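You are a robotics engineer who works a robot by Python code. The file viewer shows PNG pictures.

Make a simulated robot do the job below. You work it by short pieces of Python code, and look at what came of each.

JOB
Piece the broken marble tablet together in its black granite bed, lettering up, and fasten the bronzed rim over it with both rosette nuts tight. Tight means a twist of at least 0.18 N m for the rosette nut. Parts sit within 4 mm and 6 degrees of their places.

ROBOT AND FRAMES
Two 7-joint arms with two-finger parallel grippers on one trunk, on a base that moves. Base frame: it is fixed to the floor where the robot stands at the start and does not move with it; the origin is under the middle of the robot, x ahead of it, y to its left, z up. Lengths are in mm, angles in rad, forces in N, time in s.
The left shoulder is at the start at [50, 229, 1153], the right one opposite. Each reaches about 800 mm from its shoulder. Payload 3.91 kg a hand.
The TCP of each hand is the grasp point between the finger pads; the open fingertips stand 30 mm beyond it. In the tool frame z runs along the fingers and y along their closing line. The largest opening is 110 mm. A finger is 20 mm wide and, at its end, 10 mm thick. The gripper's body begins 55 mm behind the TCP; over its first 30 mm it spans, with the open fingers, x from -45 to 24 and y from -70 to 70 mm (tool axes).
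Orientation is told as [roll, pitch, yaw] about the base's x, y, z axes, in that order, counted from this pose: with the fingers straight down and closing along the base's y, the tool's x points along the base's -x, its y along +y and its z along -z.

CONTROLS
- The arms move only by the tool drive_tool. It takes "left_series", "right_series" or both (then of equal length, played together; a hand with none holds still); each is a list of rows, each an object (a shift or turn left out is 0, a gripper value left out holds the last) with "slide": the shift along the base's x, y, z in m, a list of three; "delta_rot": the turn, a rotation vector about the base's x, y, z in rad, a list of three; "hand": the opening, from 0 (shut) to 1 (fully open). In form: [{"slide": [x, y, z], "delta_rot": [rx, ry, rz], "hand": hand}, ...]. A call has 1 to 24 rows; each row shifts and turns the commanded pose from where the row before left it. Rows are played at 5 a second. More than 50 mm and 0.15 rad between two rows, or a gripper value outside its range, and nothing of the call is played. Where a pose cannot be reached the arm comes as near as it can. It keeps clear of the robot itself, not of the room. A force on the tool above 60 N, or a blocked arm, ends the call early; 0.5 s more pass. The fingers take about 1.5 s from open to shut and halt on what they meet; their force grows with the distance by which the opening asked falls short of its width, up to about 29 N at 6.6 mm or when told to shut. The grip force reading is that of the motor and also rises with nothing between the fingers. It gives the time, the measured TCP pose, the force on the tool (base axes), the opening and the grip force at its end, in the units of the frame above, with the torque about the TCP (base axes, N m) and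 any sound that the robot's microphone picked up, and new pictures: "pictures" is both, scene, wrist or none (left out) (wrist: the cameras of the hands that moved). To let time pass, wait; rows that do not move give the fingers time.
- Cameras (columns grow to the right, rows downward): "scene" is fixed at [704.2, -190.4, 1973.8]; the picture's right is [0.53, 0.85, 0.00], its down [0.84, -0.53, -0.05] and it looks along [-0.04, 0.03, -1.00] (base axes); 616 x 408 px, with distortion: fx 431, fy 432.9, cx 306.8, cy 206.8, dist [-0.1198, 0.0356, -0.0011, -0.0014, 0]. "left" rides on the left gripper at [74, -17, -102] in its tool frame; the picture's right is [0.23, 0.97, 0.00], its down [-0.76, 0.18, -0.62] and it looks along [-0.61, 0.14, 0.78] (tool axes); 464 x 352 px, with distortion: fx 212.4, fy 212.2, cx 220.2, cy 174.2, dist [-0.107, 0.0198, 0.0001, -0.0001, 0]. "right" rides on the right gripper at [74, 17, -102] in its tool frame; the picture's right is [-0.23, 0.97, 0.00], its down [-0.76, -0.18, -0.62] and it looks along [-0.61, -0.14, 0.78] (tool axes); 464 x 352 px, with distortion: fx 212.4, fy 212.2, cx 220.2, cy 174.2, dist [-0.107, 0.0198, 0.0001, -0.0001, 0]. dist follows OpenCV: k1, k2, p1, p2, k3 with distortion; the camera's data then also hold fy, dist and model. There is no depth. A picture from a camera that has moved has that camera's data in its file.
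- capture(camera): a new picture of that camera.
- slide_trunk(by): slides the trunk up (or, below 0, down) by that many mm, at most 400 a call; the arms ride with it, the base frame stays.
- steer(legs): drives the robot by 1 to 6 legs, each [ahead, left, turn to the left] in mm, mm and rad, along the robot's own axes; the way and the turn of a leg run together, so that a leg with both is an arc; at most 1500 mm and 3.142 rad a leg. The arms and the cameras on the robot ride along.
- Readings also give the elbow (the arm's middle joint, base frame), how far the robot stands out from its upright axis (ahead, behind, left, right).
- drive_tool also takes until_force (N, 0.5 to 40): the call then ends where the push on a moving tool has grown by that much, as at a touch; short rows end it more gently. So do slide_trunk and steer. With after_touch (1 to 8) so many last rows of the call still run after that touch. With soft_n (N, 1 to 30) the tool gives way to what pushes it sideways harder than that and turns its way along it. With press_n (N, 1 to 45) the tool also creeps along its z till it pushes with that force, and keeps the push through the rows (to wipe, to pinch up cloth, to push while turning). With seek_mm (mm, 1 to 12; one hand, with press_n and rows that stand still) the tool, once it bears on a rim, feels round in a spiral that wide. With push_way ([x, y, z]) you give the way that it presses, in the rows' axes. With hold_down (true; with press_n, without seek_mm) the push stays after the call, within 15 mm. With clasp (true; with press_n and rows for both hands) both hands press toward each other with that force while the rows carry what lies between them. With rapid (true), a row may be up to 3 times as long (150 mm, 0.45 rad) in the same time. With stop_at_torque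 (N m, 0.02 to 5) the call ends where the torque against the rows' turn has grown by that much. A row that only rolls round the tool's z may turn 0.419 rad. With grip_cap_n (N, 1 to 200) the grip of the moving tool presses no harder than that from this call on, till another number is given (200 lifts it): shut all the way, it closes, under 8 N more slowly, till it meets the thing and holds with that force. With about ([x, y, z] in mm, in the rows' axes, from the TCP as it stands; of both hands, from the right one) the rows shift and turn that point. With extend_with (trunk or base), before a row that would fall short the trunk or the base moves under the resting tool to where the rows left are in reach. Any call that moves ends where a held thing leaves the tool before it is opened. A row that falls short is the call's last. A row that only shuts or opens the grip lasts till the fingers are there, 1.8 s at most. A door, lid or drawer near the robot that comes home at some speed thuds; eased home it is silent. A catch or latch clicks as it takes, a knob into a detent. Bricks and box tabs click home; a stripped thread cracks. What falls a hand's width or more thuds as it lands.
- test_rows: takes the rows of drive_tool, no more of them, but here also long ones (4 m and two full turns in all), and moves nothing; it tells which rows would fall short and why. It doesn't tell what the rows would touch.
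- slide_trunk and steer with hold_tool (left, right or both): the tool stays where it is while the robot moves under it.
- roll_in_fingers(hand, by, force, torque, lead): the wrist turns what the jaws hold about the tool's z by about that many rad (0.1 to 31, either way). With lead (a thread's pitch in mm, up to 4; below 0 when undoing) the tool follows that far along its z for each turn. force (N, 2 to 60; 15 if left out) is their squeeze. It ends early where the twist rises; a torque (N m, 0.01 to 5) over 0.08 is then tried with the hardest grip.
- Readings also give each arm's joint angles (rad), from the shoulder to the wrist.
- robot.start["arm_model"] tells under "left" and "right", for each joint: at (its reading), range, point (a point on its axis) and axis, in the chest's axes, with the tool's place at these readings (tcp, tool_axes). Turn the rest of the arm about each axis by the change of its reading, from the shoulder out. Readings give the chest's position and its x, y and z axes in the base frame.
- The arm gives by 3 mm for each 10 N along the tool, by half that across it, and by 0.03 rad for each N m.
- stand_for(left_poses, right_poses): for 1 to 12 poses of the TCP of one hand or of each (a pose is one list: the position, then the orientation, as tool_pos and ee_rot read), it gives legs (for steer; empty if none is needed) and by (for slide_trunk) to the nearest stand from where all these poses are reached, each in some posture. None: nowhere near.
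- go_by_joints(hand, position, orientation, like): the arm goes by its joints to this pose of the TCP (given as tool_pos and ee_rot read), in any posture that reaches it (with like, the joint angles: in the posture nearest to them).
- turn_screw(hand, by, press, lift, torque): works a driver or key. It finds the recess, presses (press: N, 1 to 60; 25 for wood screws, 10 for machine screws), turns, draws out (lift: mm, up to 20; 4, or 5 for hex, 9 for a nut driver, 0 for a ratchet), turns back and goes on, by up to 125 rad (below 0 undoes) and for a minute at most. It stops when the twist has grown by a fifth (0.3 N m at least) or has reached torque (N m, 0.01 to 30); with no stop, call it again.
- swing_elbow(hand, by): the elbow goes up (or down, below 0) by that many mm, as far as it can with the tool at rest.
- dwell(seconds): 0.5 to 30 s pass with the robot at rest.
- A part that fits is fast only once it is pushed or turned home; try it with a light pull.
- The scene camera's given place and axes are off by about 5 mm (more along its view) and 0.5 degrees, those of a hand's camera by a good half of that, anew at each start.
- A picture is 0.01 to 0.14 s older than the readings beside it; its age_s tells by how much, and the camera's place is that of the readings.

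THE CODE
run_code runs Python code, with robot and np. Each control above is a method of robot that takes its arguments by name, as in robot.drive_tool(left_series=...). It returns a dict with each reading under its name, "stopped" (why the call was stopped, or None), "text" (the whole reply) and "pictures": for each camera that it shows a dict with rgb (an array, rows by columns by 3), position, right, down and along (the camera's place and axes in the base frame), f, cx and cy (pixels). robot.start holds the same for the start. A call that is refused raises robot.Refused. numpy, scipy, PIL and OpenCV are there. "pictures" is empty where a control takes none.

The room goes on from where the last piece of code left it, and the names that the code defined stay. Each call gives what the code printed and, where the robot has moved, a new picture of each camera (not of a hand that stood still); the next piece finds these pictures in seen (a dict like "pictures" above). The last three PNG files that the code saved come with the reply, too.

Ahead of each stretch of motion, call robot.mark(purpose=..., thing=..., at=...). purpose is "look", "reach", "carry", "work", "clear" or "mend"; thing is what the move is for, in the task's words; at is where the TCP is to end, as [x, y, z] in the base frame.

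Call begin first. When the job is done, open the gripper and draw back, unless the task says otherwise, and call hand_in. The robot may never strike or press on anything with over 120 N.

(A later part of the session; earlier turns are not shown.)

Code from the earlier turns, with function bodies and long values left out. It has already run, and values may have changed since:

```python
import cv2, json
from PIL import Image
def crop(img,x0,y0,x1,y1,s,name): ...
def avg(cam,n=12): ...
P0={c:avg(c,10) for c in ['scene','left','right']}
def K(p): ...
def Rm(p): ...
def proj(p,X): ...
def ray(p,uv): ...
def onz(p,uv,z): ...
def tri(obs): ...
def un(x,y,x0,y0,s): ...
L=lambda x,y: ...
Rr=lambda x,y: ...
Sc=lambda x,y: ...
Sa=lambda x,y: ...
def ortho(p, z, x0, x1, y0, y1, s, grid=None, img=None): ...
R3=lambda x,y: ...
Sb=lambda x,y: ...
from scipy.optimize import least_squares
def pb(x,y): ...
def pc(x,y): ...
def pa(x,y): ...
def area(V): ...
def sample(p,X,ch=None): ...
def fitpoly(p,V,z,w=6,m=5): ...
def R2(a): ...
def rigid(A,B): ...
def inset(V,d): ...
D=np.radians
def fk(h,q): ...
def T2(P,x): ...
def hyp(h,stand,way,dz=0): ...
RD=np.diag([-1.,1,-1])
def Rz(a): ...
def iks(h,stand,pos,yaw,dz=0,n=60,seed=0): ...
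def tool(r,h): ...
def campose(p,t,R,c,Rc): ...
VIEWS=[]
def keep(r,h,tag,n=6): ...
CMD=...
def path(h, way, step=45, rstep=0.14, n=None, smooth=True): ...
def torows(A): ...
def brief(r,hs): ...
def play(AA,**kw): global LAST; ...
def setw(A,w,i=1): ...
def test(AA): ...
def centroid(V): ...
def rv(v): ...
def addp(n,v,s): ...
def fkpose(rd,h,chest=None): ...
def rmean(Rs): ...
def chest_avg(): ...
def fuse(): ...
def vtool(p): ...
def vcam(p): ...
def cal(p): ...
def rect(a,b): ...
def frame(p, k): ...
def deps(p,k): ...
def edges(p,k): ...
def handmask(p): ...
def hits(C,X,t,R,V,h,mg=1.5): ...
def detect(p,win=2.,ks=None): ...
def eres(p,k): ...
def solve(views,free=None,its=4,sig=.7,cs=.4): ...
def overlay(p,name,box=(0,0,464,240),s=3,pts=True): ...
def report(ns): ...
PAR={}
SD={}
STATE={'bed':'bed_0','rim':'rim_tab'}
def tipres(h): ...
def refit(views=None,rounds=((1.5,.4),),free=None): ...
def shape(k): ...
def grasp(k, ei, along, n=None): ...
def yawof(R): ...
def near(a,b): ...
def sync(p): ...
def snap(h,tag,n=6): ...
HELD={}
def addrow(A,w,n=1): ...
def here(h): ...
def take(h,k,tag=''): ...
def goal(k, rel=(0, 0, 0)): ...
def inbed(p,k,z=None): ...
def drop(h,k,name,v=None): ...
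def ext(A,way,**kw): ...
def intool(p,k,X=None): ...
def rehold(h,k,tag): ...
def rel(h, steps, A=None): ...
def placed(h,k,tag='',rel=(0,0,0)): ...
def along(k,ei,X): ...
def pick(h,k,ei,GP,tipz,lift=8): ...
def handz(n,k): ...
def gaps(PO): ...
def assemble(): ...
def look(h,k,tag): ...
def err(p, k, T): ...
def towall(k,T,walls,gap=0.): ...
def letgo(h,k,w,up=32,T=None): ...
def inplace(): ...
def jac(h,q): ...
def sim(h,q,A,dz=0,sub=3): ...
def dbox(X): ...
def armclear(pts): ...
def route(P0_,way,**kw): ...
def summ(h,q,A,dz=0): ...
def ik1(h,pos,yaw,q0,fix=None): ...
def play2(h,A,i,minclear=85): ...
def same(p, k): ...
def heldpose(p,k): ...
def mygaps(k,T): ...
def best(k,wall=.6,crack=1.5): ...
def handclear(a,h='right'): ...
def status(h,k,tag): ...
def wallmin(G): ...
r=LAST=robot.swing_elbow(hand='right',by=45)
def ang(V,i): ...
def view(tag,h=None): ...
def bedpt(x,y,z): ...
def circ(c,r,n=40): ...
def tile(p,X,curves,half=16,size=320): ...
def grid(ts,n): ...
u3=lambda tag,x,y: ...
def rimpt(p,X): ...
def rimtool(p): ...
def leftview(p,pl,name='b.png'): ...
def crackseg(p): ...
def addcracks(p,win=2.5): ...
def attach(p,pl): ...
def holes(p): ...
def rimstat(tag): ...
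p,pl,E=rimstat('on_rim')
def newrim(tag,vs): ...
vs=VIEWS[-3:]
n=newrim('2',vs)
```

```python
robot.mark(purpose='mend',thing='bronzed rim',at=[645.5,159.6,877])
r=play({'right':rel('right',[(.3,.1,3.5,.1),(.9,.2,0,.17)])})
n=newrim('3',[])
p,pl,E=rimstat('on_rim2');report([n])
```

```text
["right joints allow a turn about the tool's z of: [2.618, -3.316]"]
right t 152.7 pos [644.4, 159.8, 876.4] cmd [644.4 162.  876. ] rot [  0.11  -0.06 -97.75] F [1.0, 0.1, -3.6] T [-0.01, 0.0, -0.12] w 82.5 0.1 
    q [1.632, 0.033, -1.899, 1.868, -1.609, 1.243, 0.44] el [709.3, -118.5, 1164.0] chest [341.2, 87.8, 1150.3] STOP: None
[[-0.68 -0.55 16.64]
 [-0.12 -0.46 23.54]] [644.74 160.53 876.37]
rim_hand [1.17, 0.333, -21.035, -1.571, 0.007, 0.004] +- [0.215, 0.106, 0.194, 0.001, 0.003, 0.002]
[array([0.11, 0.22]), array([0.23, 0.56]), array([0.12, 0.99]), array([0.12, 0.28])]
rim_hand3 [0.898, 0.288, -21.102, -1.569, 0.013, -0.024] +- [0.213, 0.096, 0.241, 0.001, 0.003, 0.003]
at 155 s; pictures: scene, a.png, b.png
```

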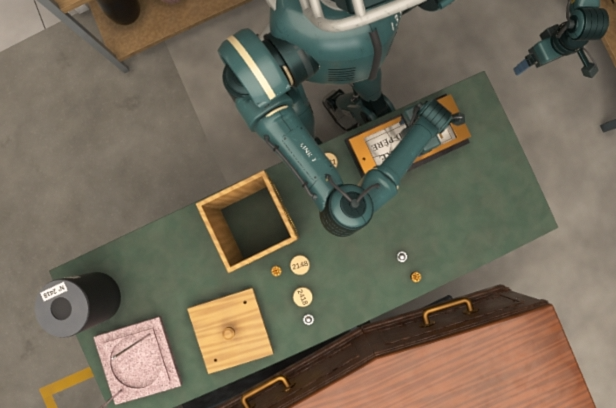

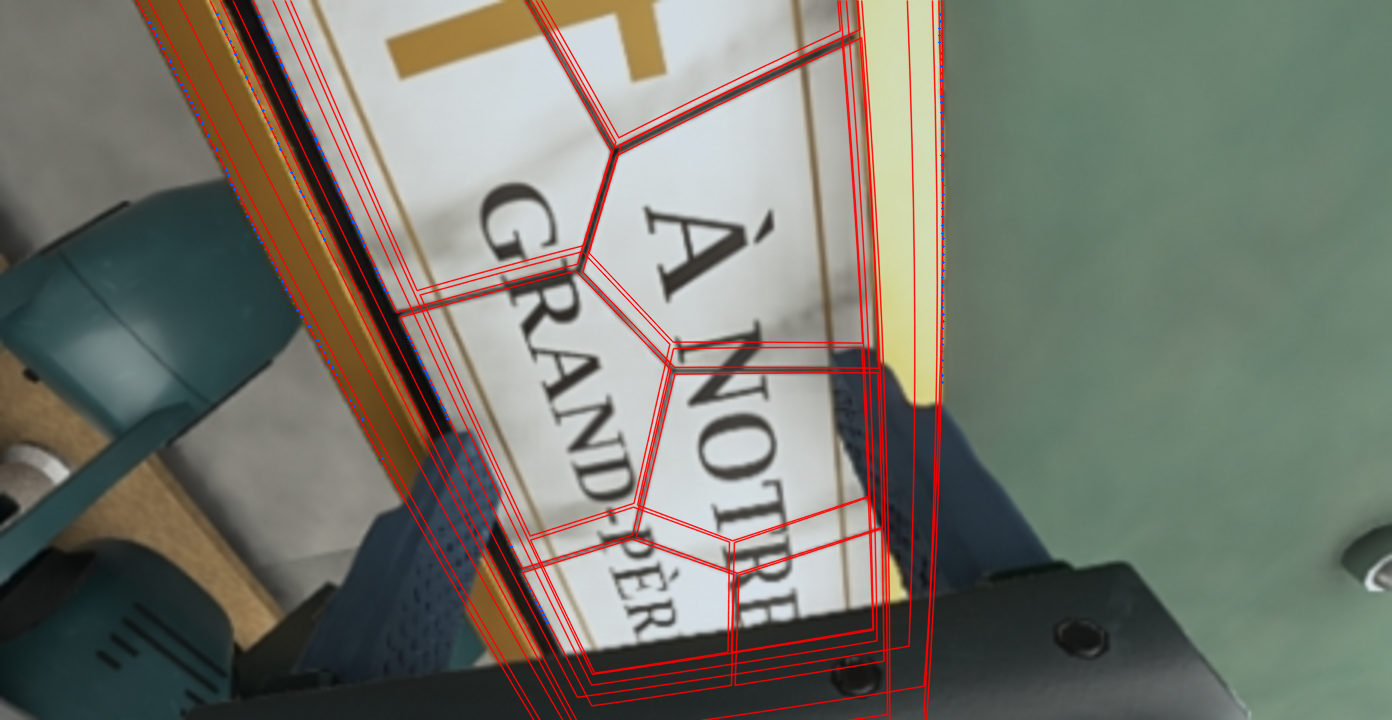

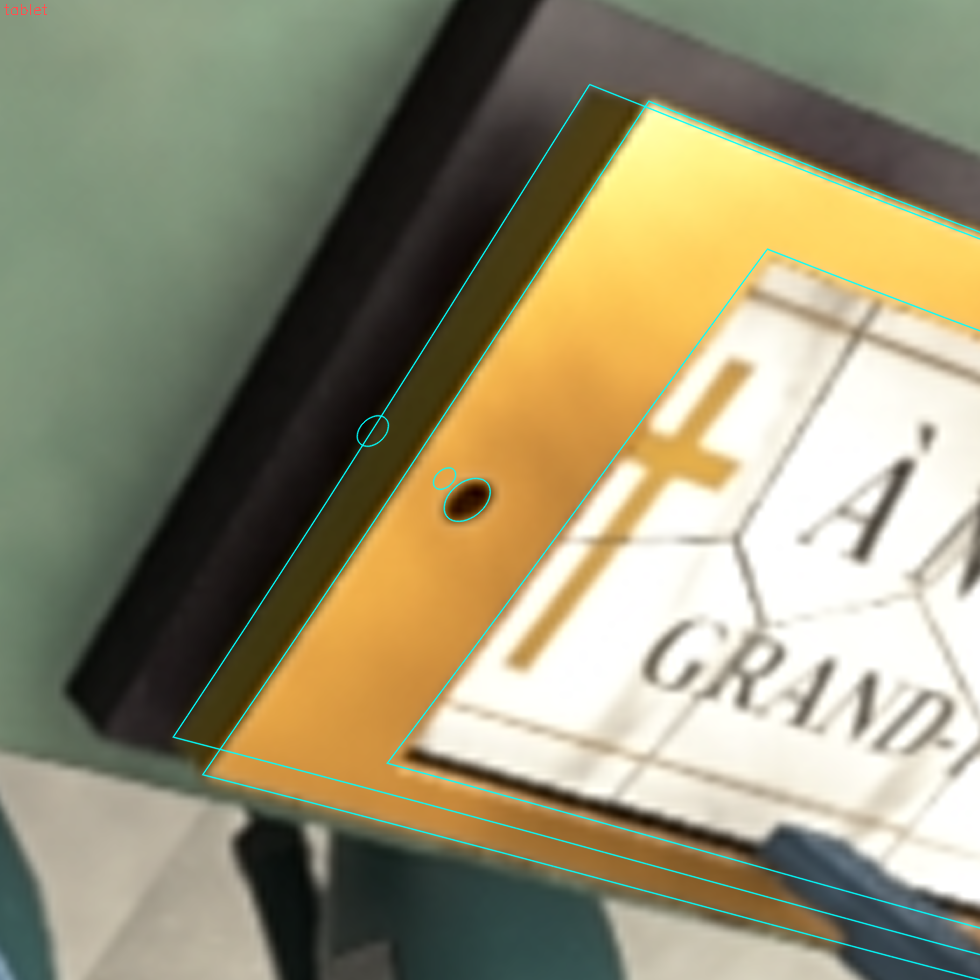

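```python
robot.mark(purpose='carry',thing='bronzed rim',at=[645.5,159.6,863])
r=play({'right':rel('right',[(.4,.3,-1.5),(0,0,-3.5)])},until_force=3)
if abs(r['right_ft_torque'][0])<.15 and not r['stopped']:
    r=play({'right':rel('right',[(0,0,-4),(0,0,-4)])},until_force=3)
n=newrim('4',[])
p,pl,E=rimstat('on_rim3');report([n])
```

```text
["right joints allow a turn about the tool's z of: [2.618, -3.316]"]
right t 155.9 pos [646.1, 161.1, 871.2] cmd [644.8 162.3 871. ] rot [  0.11   0.06 -97.75] F [0.5, 1.4, -3.7] T [-0.01, 0.0, 0.0] w 82.5 0.0 
    q [1.621, 0.031, -1.908, 1.862, -1.621, 1.234, 0.438] el [708.6, -114.1, 1162.0] chest [341.2, 87.9, 1150.3] STOP: None
["right joints allow a turn about the tool's z of: [2.618, -3.316]"]
right t 156.7 pos [645.9, 161.5, 862.1] cmd [644.8 162.3 863. ] rot [  0.06   0.23 -97.86] F [0.4, -0.4, -3.0] T [0.0, -0.02, -0.02] w 82.5 0.1 
    q [1.606, 0.024, -1.923, 1.854, -1.641, 1.222, 0.443] el [711.0, -114.6, 1154.3] chest [341.3, 87.9, 1150.3] STOP: None
[[-0.68  0.79  3.08]
 [-0.33  0.85  8.72]] [644.81 161.63 862.21]
rim_hand [1.157, 0.316, -20.963, -1.571, 0.008, 0.004] +- [0.208, 0.102, 0.188, 0.001, 0.003, 0.002]
[array([0.12, 0.25]), array([0.08, 0.18]), array([0.15, 0.3 ]), array([0.09, 0.23])]
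rim_hand4 [0.796, 0.285, -21.033, -1.57, 0.012, -0.023] +- [0.206, 0.092, 0.205, 0.001, 0.002, 0.002]
at 159 s; pictures: scene, right, a.png, b.png
```

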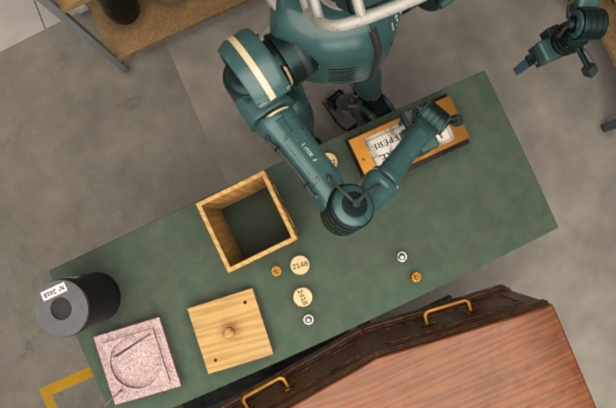

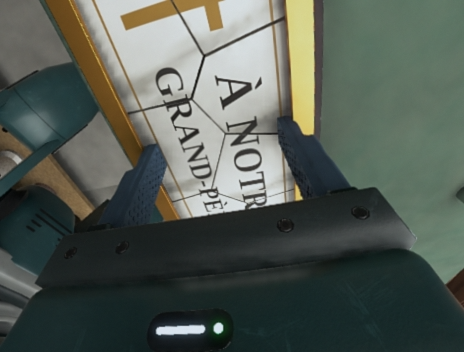

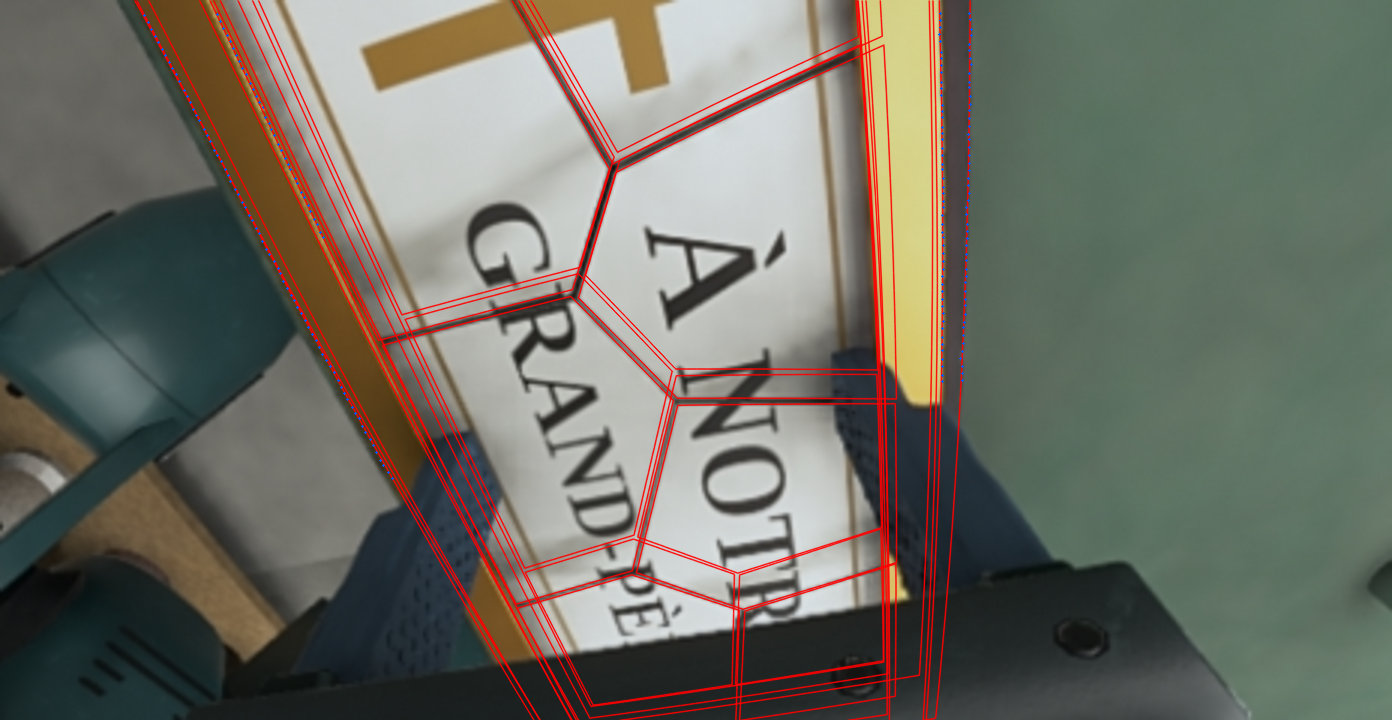

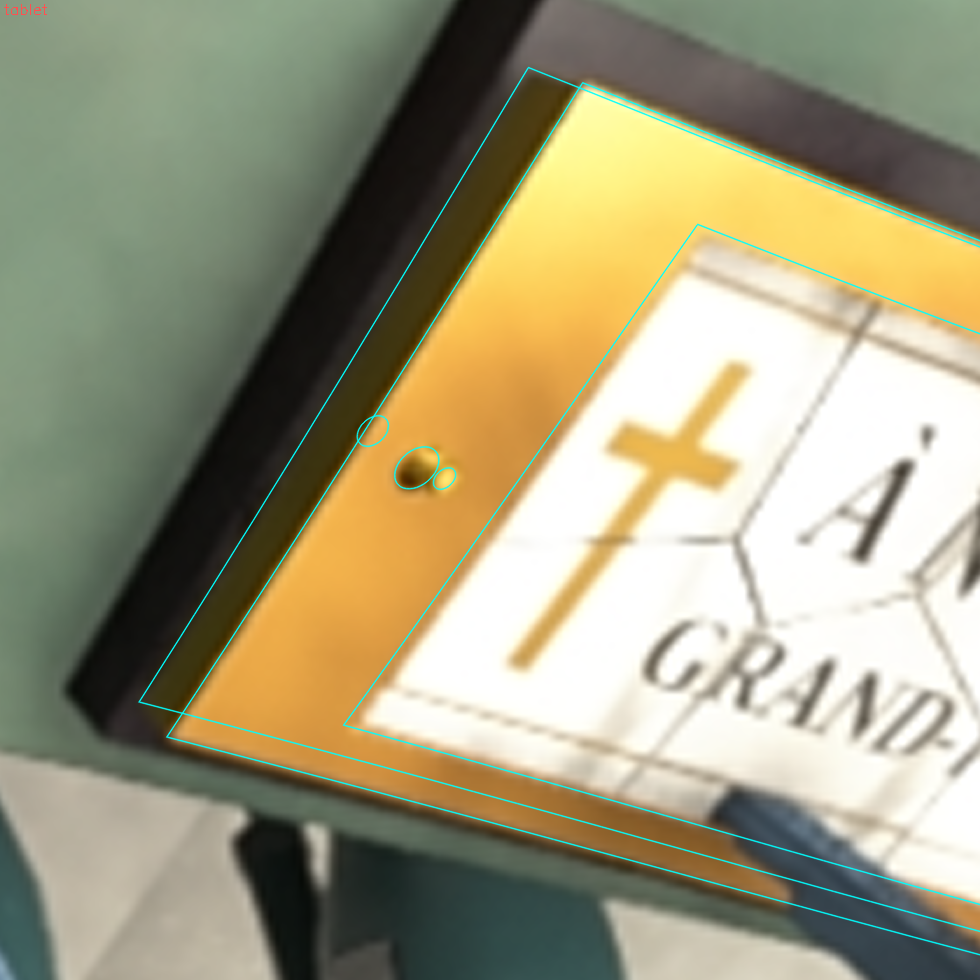

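```python
robot.mark(purpose='clear',thing='bronzed rim',at=[645,162,890])
r=play({'right':rel('right',[(0,0,12),(0,0,15)],addrow(here('right'),72))})
HELD.pop('right');b=PAR['bed_0'];addp('rim_on',[b[0]+np.pi,b[1],b[2],PAR['zbed'][0]+13.7],[.02,2,2,3]);STATE['rim']='rim_on'
p=snap('right','after_rim');refit([p],((3,1),));addcracks(p);pl=snap('left','after_rim');sv=attach(p,pl)
refit([p,pl,sv],((2,.6),(1.5,.4)));print(holes(p));report(['rim_on'])
print([np.percentile(np.abs(x),[50,85]) for x in (p['crk'](),eres(p,'rim'),eres(pl,'rim'),eres(sv,'rim'))]);leftview(p,pl)
sc=cal(P0['scene'])
N1,e=tri([u3('hover_RAND',1343,166),(cal(view('walk2','left')),un(334,512,0,0,4)),(cal(view('walk2','right')),un(758,631,100,0,4)),(sc,Sa(545,828)[1])]);print(N1,e)
N2,e=tri([u3('hover_rim',1329,440),(cal(view('walk2','right')),un(101,371,100,0,4)),(sc,Sb(1025,444)[1])]);print(N2,e)
def nuttiles(Nn,vs,r=14,hh=14,half=None):
    return [tile(v,np.r_[Nn[:2],807],[circ(np.r_[Nn[:2],PAR['ztab'][0]],r),circ(np.r_[Nn[:2],PAR['ztab'][0]+hh],r)],half or 26*v['f']/((np.r_[Nn[:2],807]-cal(v)['position'])@cal(v)['along'])) for v in vs]
Image.fromarray(grid(nuttiles(N1,[view('hover_RAND'),view('lift_RAND'),view('walk2','left'),view('walk2','right')])+nuttiles(N2,[view('hover_rim'),view('lift_rim'),view('toA'),view('start','scene')]),4)).save('a.png')
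```

```text
["right joints allow a turn about the tool's z of: [2.443, -3.316]"]
right t 160.3 pos [645.5, 161.0, 890.5] cmd [644.8 162.3 890. ] rot [  0.06   0.11 -97.86] F [0.3, -0.7, -0.4] T [0.0, 0.0, -0.02] w 72.4 0.1 
    q [1.653, 0.04, -1.869, 1.88, -1.585, 1.264, 0.438] el [708.9, -118.1, 1171.5] chest [341.0, 87.8, 1150.3] STOP: None
[[-0.69  0.88  0.48]
 [-0.74  0.88  0.48]]
rim_on [3.005, 644.991, 160.642, 835.8] +- [0.001, 0.107, 0.274, 0.216]
[array([0.16, 0.32]), array([0.1 , 0.18]), array([0.12, 0.53]), array([0.16, 0.24])]
[965.81 -20.23 814.14] [array([-4. ,  0.3]), array([-0.3,  0.4]), array([0.4, 0.5]), array([-0.3,  0.1])]
[ 750.73 -327.99  816.73] [array([0.1, 0.2]), array([-0.1, -0.4]), array([0.1, 0.3])]
at 160 s; pictures: scene, right, b.png, a.png
```

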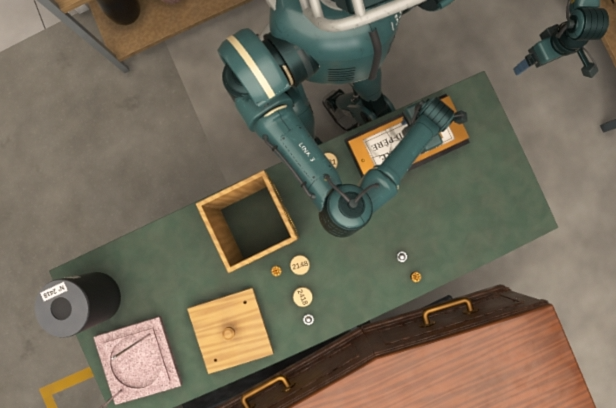

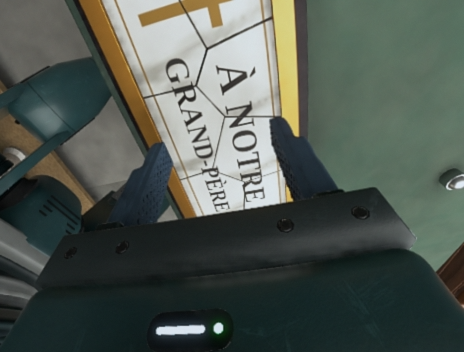

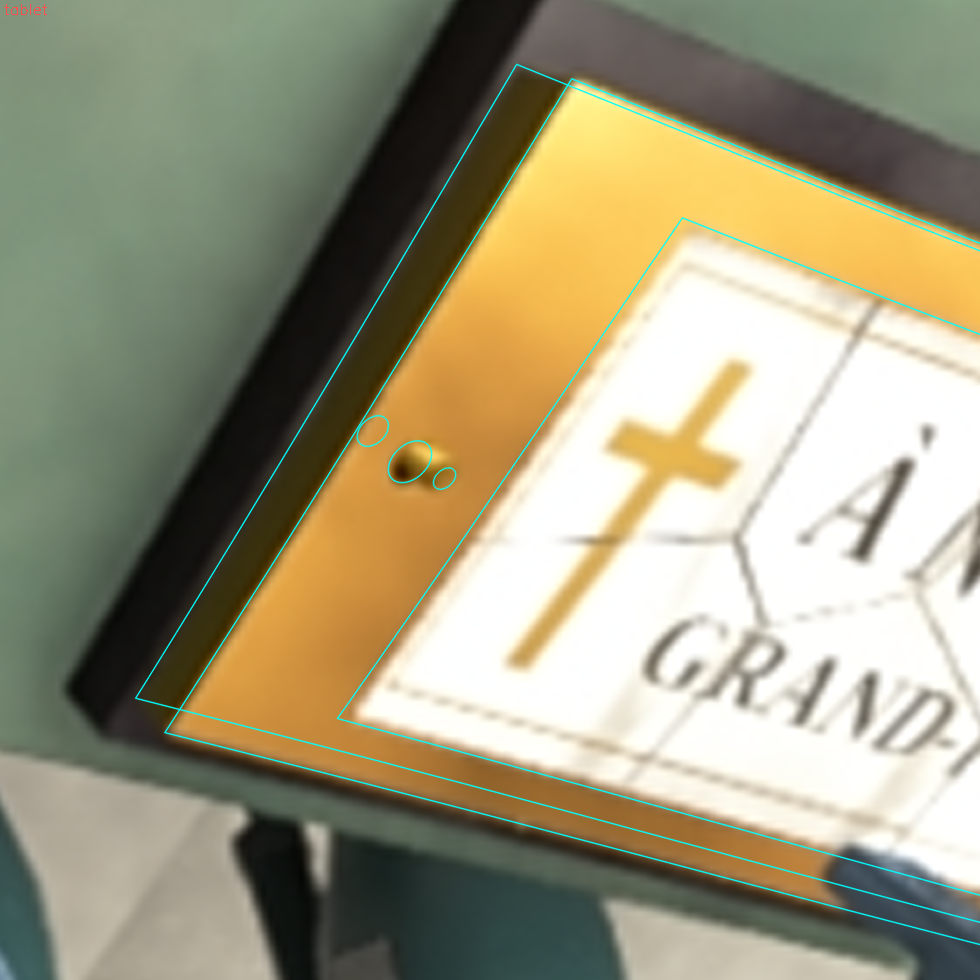

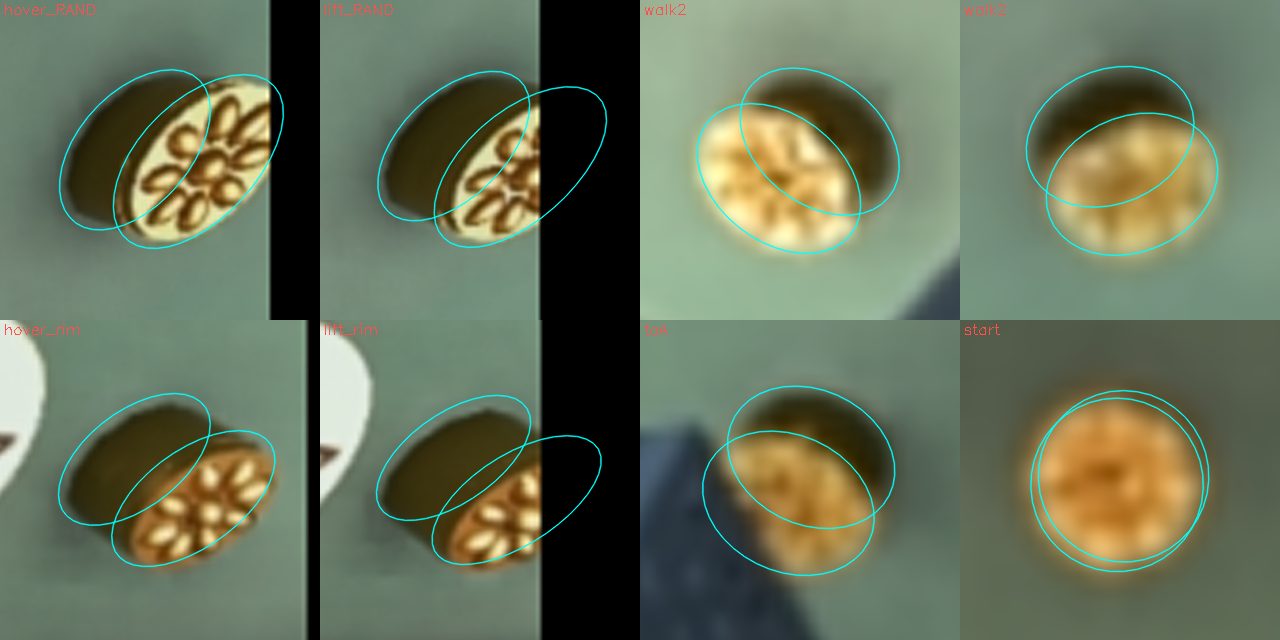

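```python
sc=cal(P0['scene']);v=view('walk2','right');q=cal(v)
im=np.array(Image.fromarray(v['rgb'][120:260]).resize((1392,420),Image.BICUBIC));v2=view('walk2','left');im2=np.array(Image.fromarray(v2['rgb'][100:240]).resize((1392,420),Image.BICUBIC))
for z,col in((800,(255,0,0)),(900,(0,255,0)),(1000,(0,255,255)),(1100,(255,255,0))):
    X=onz(sc,[(310,391),(379,355),(470,329),(552,305)],z);print(z,X[:,:2].round().tolist());X=np.vstack([np.linspace(X[i],X[i+1],10) for i in range(3)])
    cv2.polylines(im,[((proj(q,X)-[0,120])*3).astype(np.int32)],False,col,1);cv2.polylines(im2,[((proj(cal(v2),X)-[0,100])*3).astype(np.int32)],False,col,1)
Image.fromarray(np.vstack([im,im2])).save('a.png')
SL=bedpt(0,138,23);SR=bedpt(0,-138,23);print(SL,SR)
A=setw(path('right',[(N1[0]-8,N1[1]+5,886,-98,46),(N1[0],N1[1],858,-98,46)]),46)
B=ext(A,[(N1[0],N1[1],834,-98,46),(N1[0],N1[1],890,-98,46),(SL[0],SL[1],890,-98,46),(SL[0],SL[1],868,-98,46)],smooth=False)
test({'right':B});print(summ('right',LAST['right_joint angles'],B)[1])
```

```text
800 [[1077.0, -427.0], [1095.0, -216.0], [1174.0, 33.0], [1251.0, 267.0]]
900 [[1045.0, -407.0], [1061.0, -214.0], [1133.0, 14.0], [1204.0, 228.0]]
1000 [[1013.0, -387.0], [1027.0, -212.0], [1093.0, -5.0], [1157.0, 189.0]]
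1100 [[981.0, -367.0], [994.0, -210.0], [1052.0, -24.0], [1110.0, 150.0]]
[664.35 296.39 844.62] [626.81  22.95 844.62]
right 21 every row is in reach
err 0 clear 132 hand 246 marg [1.31 0.04 0.67 0.66 1.27 0.65 2.13] maxstep 0.23 end [ 1.48 -0.36 -1.8   1.26 -1.6   1.36  0.25] el [ 676.    3. 1121.]
at 160 s; pictures: scene, a.png
```

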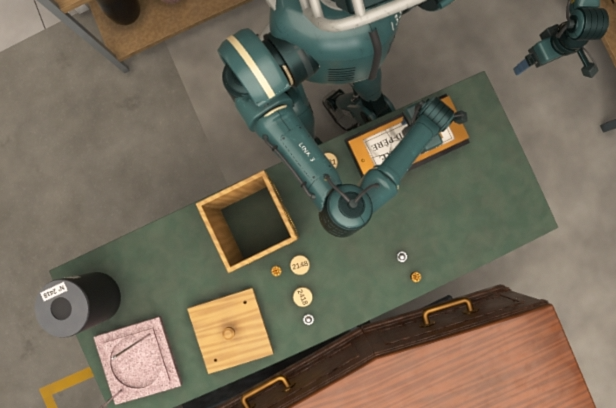

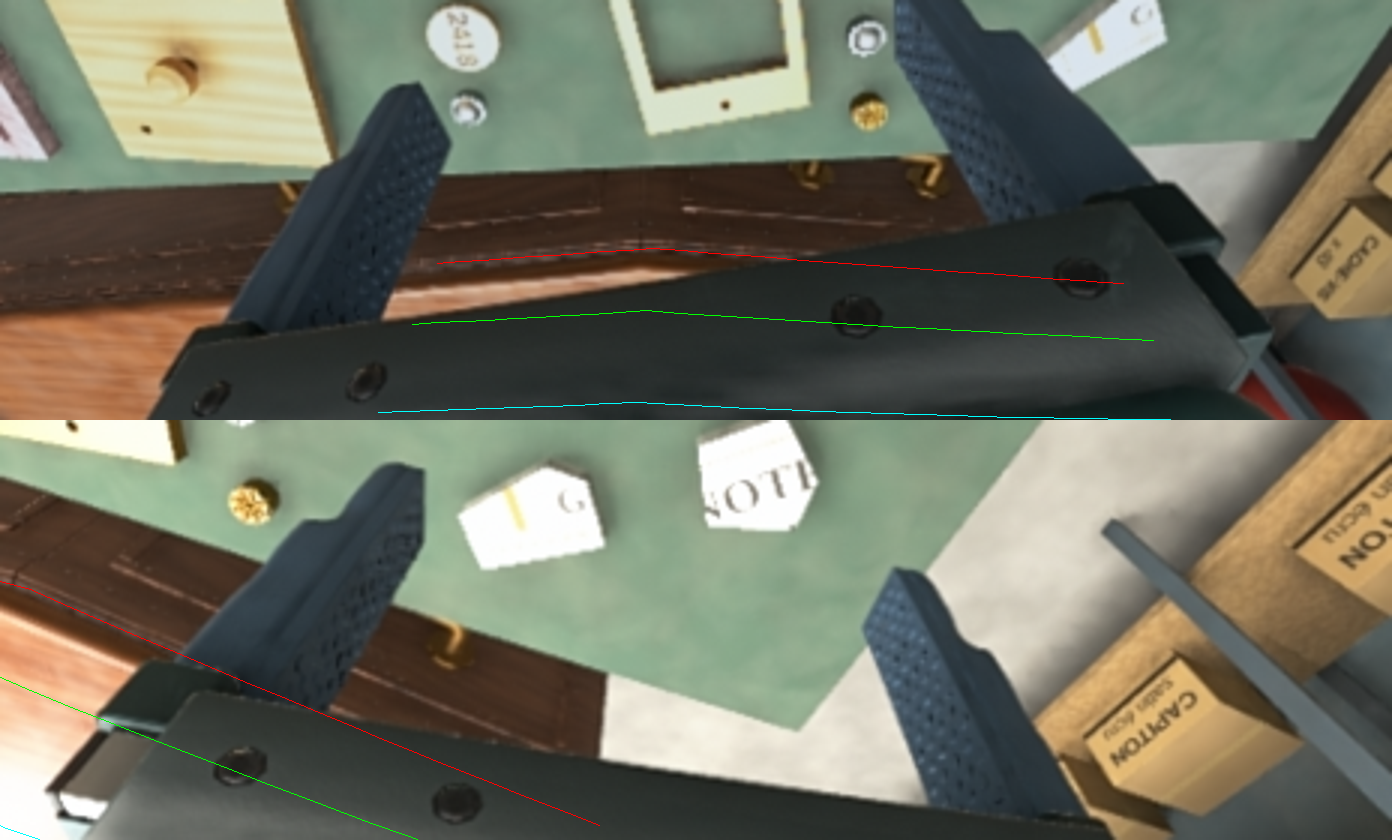

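```python
A=setw(path('right',[(N1[0]-8,N1[1]+5,886,-62,46),(N1[0],N1[1],858,-60,46)]),46);test({'right':A})
robot.mark(purpose='reach',thing='rosette nut',at=[N1[0],N1[1],833])
r=play({'right':A})
p=snap('right','hover_n1');refit([p],((3,1),(1.5,.4)));print(vtool(p)[0])
Image.fromarray(tile(p,np.r_[N1[:2],807],[circ(np.r_[N1[:2],800],13.3),circ(np.r_[N1[:2],814.5],13.3)],45,900)).save('a.png')
```

```text
right 9 every row is in reach
["right joints allow a turn about the tool's z of: [4.538, -1.396]"]
right t 162.6 pos [969.2, -21.2, 856.6] cmd [965.8 -20.2 858. ] rot [ -0.34   0.06 -59.93] F [0.4, -0.2, -0.3] T [0.01, 0.0, 0.01] w 46.3 0.0 
    q [1.468, 0.15, -1.822, 0.644, -1.415, 1.335, -1.566] el [707.2, -153.8, 1117.8] chest [340.6, 88.1, 1152.8] STOP: None
[968.87 -20.83 856.59]
at 163 s; pictures: scene, right, a.png
```

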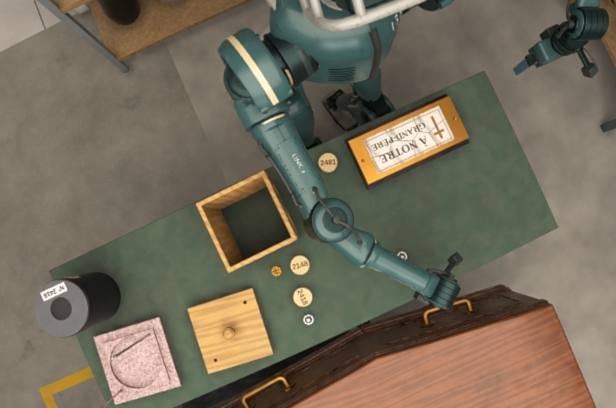

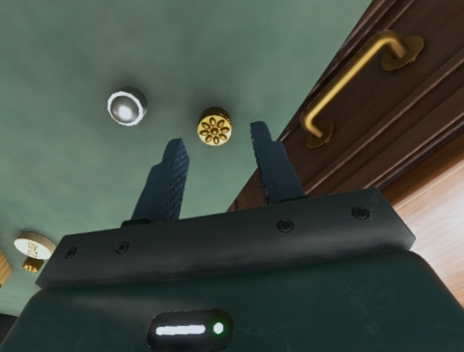

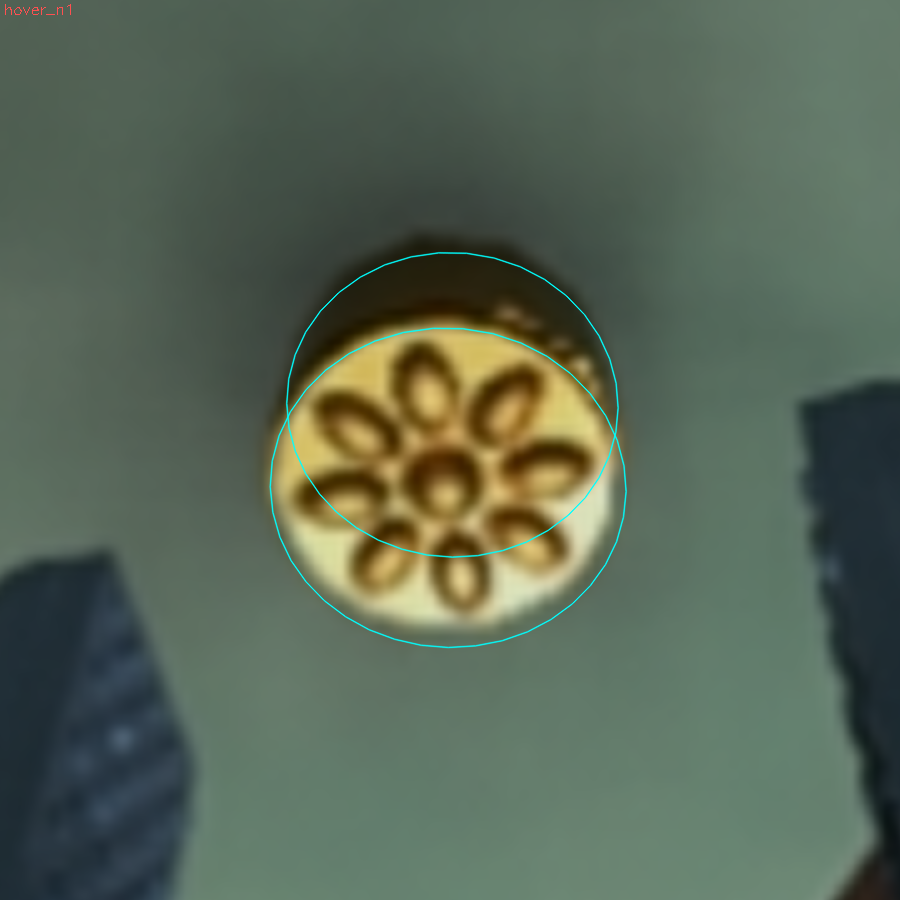

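```python
def fitnut(p,c,r0=12.5,R=np.eye(3),win=2.,arc=None):
    q=cal(p);c=np.array(c,float);r=r0
    for it in range(3):
        a=np.linspace(0,2*np.pi,72,endpoint=False);U=np.c_[np.cos(a),np.sin(a)];ds=np.arange(-win-.5,win+.51,.1);P=[]
        for u in U:
            X=c+np.c_[(r+ds)[:,None]*u,0*ds]@R.T;uv=proj(q,X).astype(np.float32);g=cv2.remap(p['f32'],uv[None,:,0],uv[None,:,1],cv2.INTER_CUBIC)[0,:,0]
            d=g[:-8]-g[8:];k=d.argmax()
            if d[k]>12 and 0<k<len(d)-1: P.append((r+ds[4+k])*u)
        P=np.array(P);f=least_squares(lambda x:np.linalg.norm(P-x[:2],axis=1)-x[2],[0,0,r],loss='cauchy',f_scale=.2);c=c+R@np.r_[f.x[:2],0];r=f.x[2];win=.8
    return c,r,len(P),np.median(np.abs(f.fun))
NH=14.3
c0=onz(cal(p),proj(cal(p),np.r_[N1[:2],807])+[-.6,2.3],800+NH)[0]
c1=fitnut(p,c0,win=1.);print(c1)
t,R=vtool(p);d=np.r_[c1[0][:2],800+3.5+5]-(t+R@[0,0,25]);print(d)
A=here('right');b=A[0].copy();b[:3]+=d;m=b.copy();m[2]-=d[2]*.45
r=play({'right':np.vstack([A,m,b])})
p=snap('right','at_n1');refit([p],((3,1),(1.5,.4)));c2=fitnut(p,c1[0],win=1.5);t,R=vtool(p);o=(c2[0]-t)@(R@RD);print(c2,t,o)
if abs(o[0])<2.5 and abs(o[1])<3:
    r=play({'right':addrow(here('right'),0)})
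    c=CMD['right']['p'];r=play({'right':path('right',[(c[0],c[1],c[2]+10,CMD['right']['yaw'],0)],n=2)})
    p=snap('right','lift_n1');t,R=vtool(p);M=R@RD;c3=fitnut(p,t+M@[o[0],0,o[2]],R=M,win=1.5);NO=(c3[0]-t)@M;print(c3,NO)
    Image.fromarray(tile(p,c3[0],[circ(c3[0],c3[1]),circ(c3[0]-[0,0,NH],13.3)],45,900)).save('a.png')
```

```text
(array([965.18, -19.41, 814.3 ]), np.float64(12.534258553231064), 72, np.float64(0.10537917087743942))
[ -3.55   1.47 -23.09]
["right joints allow a turn about the tool's z of: [4.538, -1.396]"]
right t 163.3 pos [964.1, -20.4, 834.6] cmd [962.3 -18.8 834.9] rot [ -0.29  -0.06 -59.93] F [-0.1, 0.9, -0.4] T [-0.01, 0.0, -0.01] w 46.3 0.0 
    q [1.431, 0.148, -1.831, 0.651, -1.431, 1.295, -1.552] el [706.7, -152.6, 1104.0] chest [340.6, 88.1, 1152.8] STOP: None
(array([966.02, -20.38, 814.3 ]), np.float64(12.521358179179979), 71, np.float64(0.09715700818616035)) [964.55 -19.93 834.24] [  1.1    1.12 -19.94]
["right joints allow a turn about the tool's z of: [4.538, -1.396]"]
right t 164.1 pos [964.1, -20.3, 834.7] cmd [962.3 -18.8 834.9] rot [ -0.29  -0.06 -59.93] F [0.2, 0.1, 1.3] T [0.0, 0.02, -0.01] w 24.9 29.0 
    q [1.433, 0.15, -1.831, 0.651, -1.431, 1.295, -1.552] el [707.0, -151.4, 1104.6] chest [340.6, 88.2, 1152.8] STOP: None
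["right joints allow a turn about the tool's z of: [4.538, -1.396]"]
right t 164.9 pos [965.9, -20.6, 845.8] cmd [962.3 -18.8 844.9] rot [ -0.29  -0.06 -59.93] F [-0.8, 0.4, -0.6] T [0.01, 0.01, -0.03] w 25.0 29.1 
    q [1.452, 0.161, -1.827, 0.675, -1.429, 1.311, -1.543] el [706.5, -155.9, 1112.7] chest [340.6, 88.1, 1152.7] STOP: None
(array([965.06, -21.11, 825.34]), np.float64(12.508013858586494), 72, np.float64(0.10296944803104591)) [  1.    -0.4  -19.94]
at 165 s; pictures: scene, right, a.png
```

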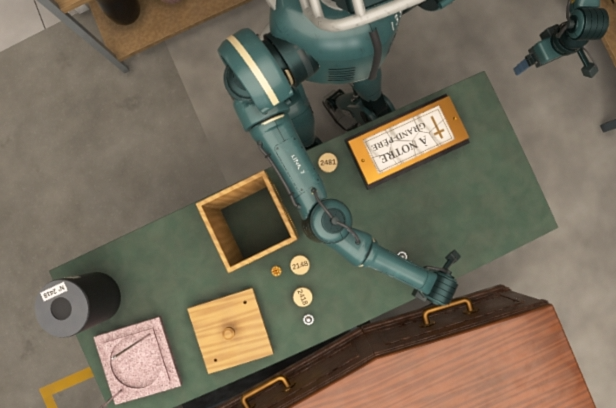

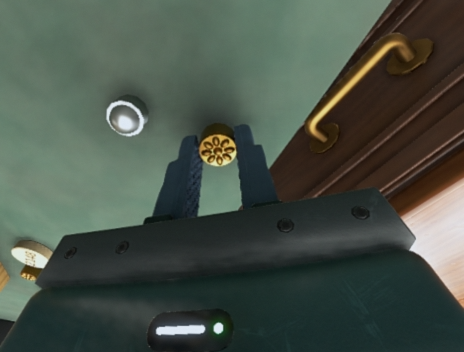

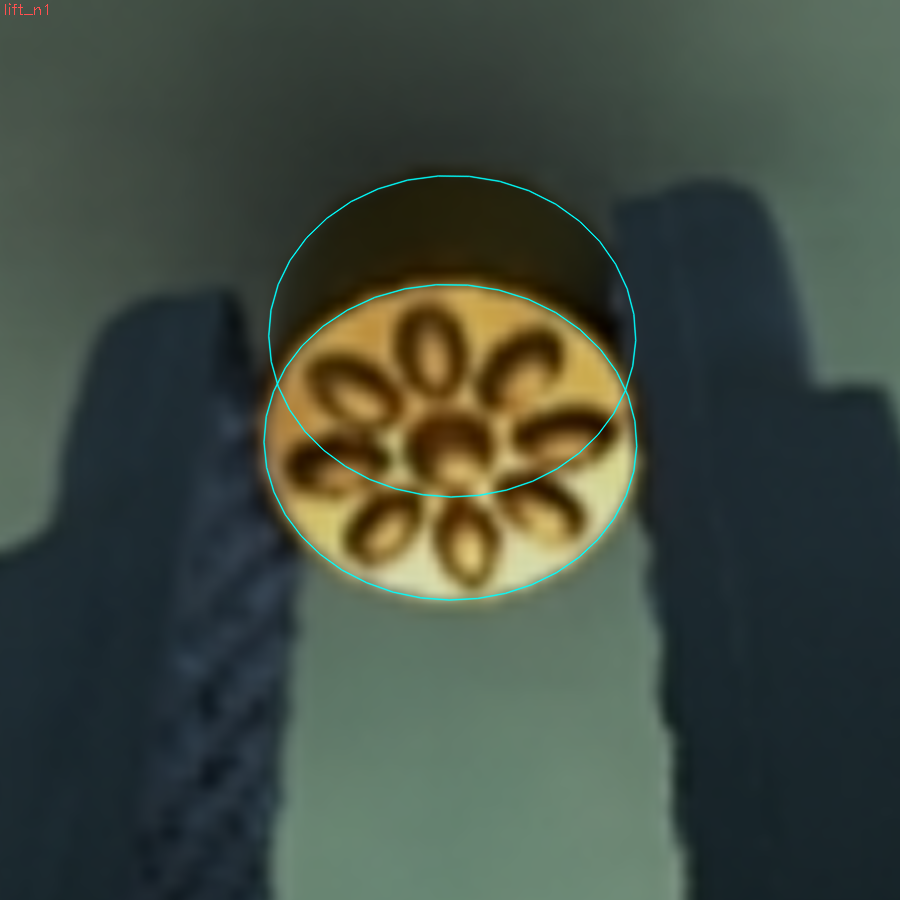

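```python
yg=10.;g=SL[:2]-R2(D(yg))@NO[:2];c=CMD['right']['p']
A=path('right',[(c[0]-5,c[1]+3,897,-58,0),(g[0]+6,g[1]-6,899,yg,0),(g[0],g[1],886,yg,0)],step=35);test({'right':A});print(summ('right',LAST['right_joint angles'],A)[1])
robot.mark(purpose='carry',thing='rosette nut',at=[g[0],g[1],877])
r=play({'right':A})
def nutstat(tag,Sx):
    p=snap('right',tag);refit([p],((3,1),(1.5,.4)));t,R=vtool(p);M=R@RD;Rn=M@NR;c3=fitnut(p,t+M@NO,R=Rn,win=1.2);bot=c3[0]+Rn@[0,0,-NH]
    print('tool',t,'sd',SD[p['id']][:3],'nut in hand',(c3[0]-t)@M,c3[1:],'bottom-stud',bot-Sx,'tilt',np.degrees(Rn[:2,2]))
    pl=avg('left',4);cv=[circ(c3[0],12.5),circ(bot,13),circ(Sx,2)]
    Image.fromarray(np.hstack([tile(p,c3[0],cv,50,700),tile(dict(view('tablet'),rgb=pl['rgb']),SL,cv,30,700)])).save('b.png');overlay(p,'a.png');return p,bot-Sx
NR=np.eye(3)
p,e=nutstat('over_n1',SL)
```

```text
right 14 every row is in reach
err 0 clear 138 hand 251 marg [1.37 0.03 0.74 0.77 1.34 0.64 1.37] maxstep 0.14 end [ 1.55 -0.37 -1.81  1.28 -1.52  1.35 -1.63] el [ 677.    3. 1141.]
["right joints allow a turn about the tool's z of: [4.538, -1.222]"]
right t 168.2 pos [663.3, 295.5, 886.0] cmd [663.3 296.6 886. ] rot [ 0.   -0.11 10.26] F [0.3, 0.4, -0.1] T [0.01, 0.0, -0.04] w 25.0 29.0 
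    q [1.553, -0.367, -1.808, 1.279, -1.52, 1.344, -1.635] el [675.1, 3.6, 1142.3] chest [339.9, 88.1, 1151.9] STOP: None
tool [663.27 296.84 885.55] sd [0.16 0.22 0.21] nut in hand [  1.02  -0.38 -19.94] (np.float64(12.509474915658073), 49, np.float64(0.07415816202572145)) bottom-stud [0.03 0.3  6.7 ] tilt [-0.07 -0.07]
at 168 s; pictures: scene, right, b.png, a.png
```

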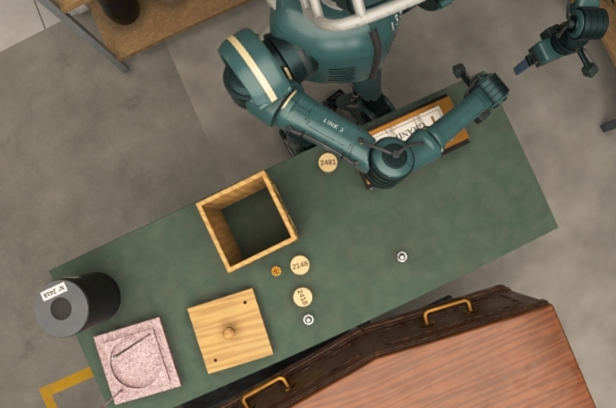

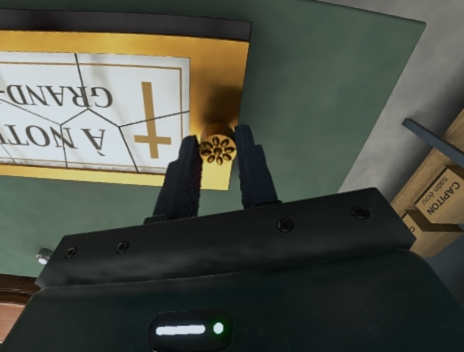

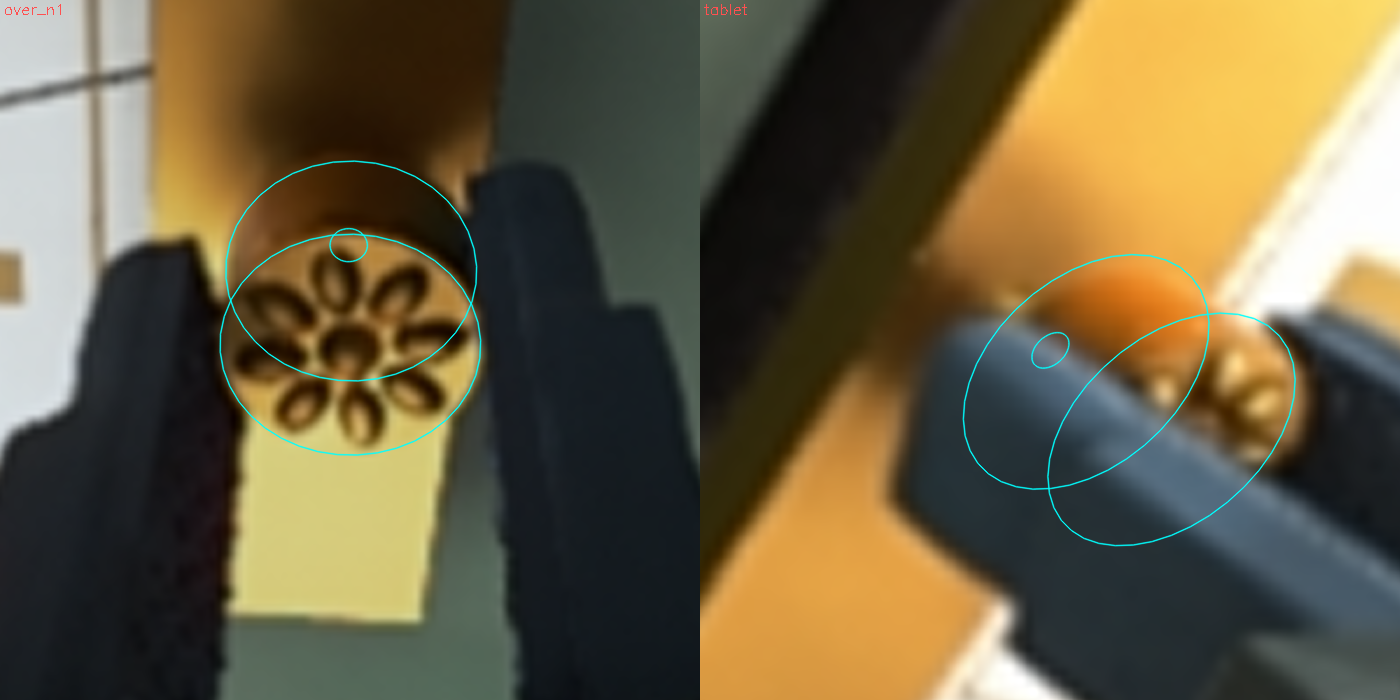

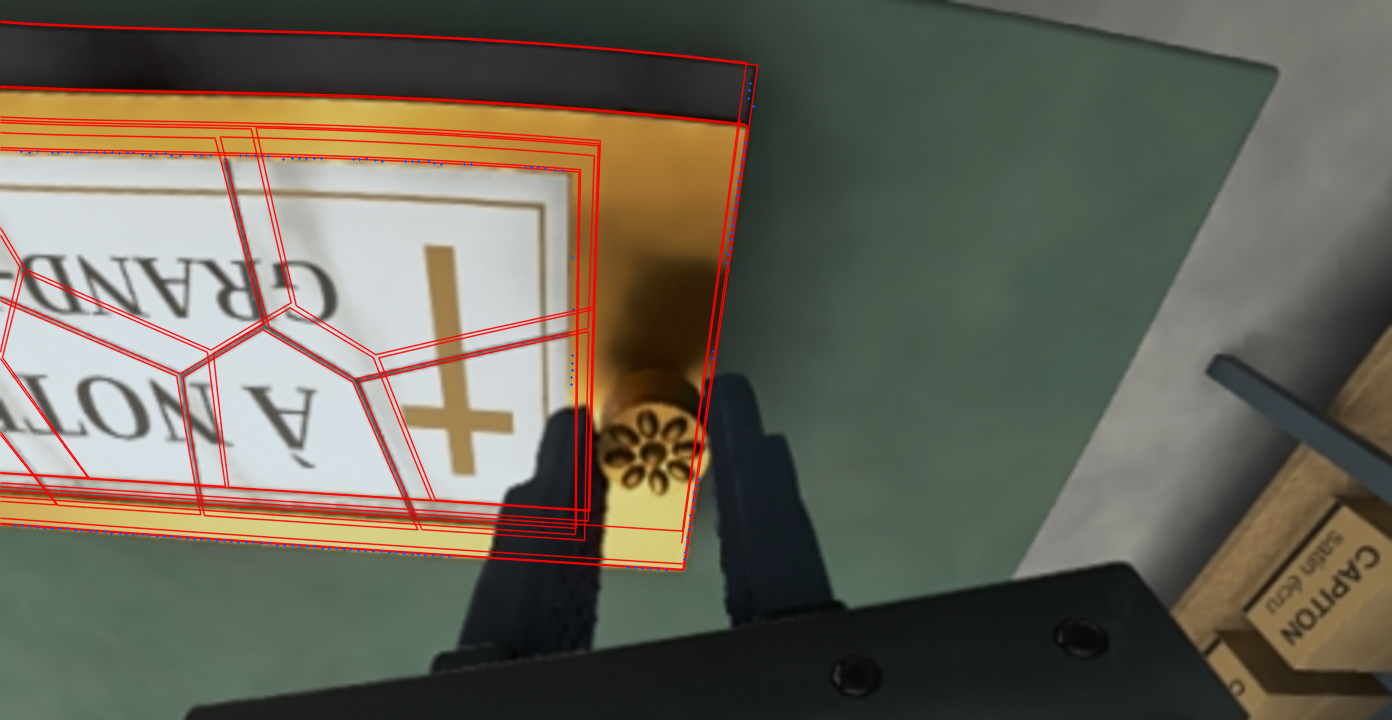

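```python
def nutstat(tag,Sx):
    p=snap('right',tag);refit([p],((3,1),))
    try: addcracks(p)
    except Exception as ex: print('no cracks')
    refit([p]);t,R=vtool(p);M=R@RD;Rn=M@NR;c3=fitnut(p,t+M@NO,R=Rn,win=1.2);bot=c3[0]+Rn@[0,0,-NH]
    print('tool',t,'nut in hand',(c3[0]-t)@M,c3[1:],'bottom-stud',bot-Sx,'tilt',np.degrees(Rn[:2,2]))
    pl=avg('left',4);cv=[circ(c3[0],12.5),circ(bot,13),circ(Sx,2)]
    Image.fromarray(np.hstack([tile(p,c3[0],cv,50,700),tile(dict(view('tablet'),rgb=pl['rgb']),SL,cv,30,700)])).save('b.png');return p,bot-Sx
r=play({'right':rel('right',[(.2,-.2,-3),(0,0,-2.5)]+[(0,0,-1)]*6)},until_force=3)
p,e=nutstat('on_n1',SL)
```

```text
["right joints allow a turn about the tool's z of: [4.538, -1.222]"]
right t 170.1 pos [663.8, 297.2, 874.9] cmd [663.5 296.4 874.5] rot [ 0.06 -0.11 10.26] F [0.2, -0.2, -0.7] T [-0.02, -0.02, -0.01] w 25.0 28.6 
    q [1.534, -0.368, -1.826, 1.271, -1.532, 1.328, -1.637] el [678.2, 4.0, 1136.8] chest [340.0, 88.0, 1151.9] STOP: None
tool [663.92 296.31 875.52] nut in hand [  1.13  -0.43 -19.94] (np.float64(12.510714499840253), 47, np.float64(0.0947918102147387)) bottom-stud [ 0.8  -0.23 -3.34] tilt [-0.08 -0.11]
at 170 s; pictures: scene, right, b.png
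```

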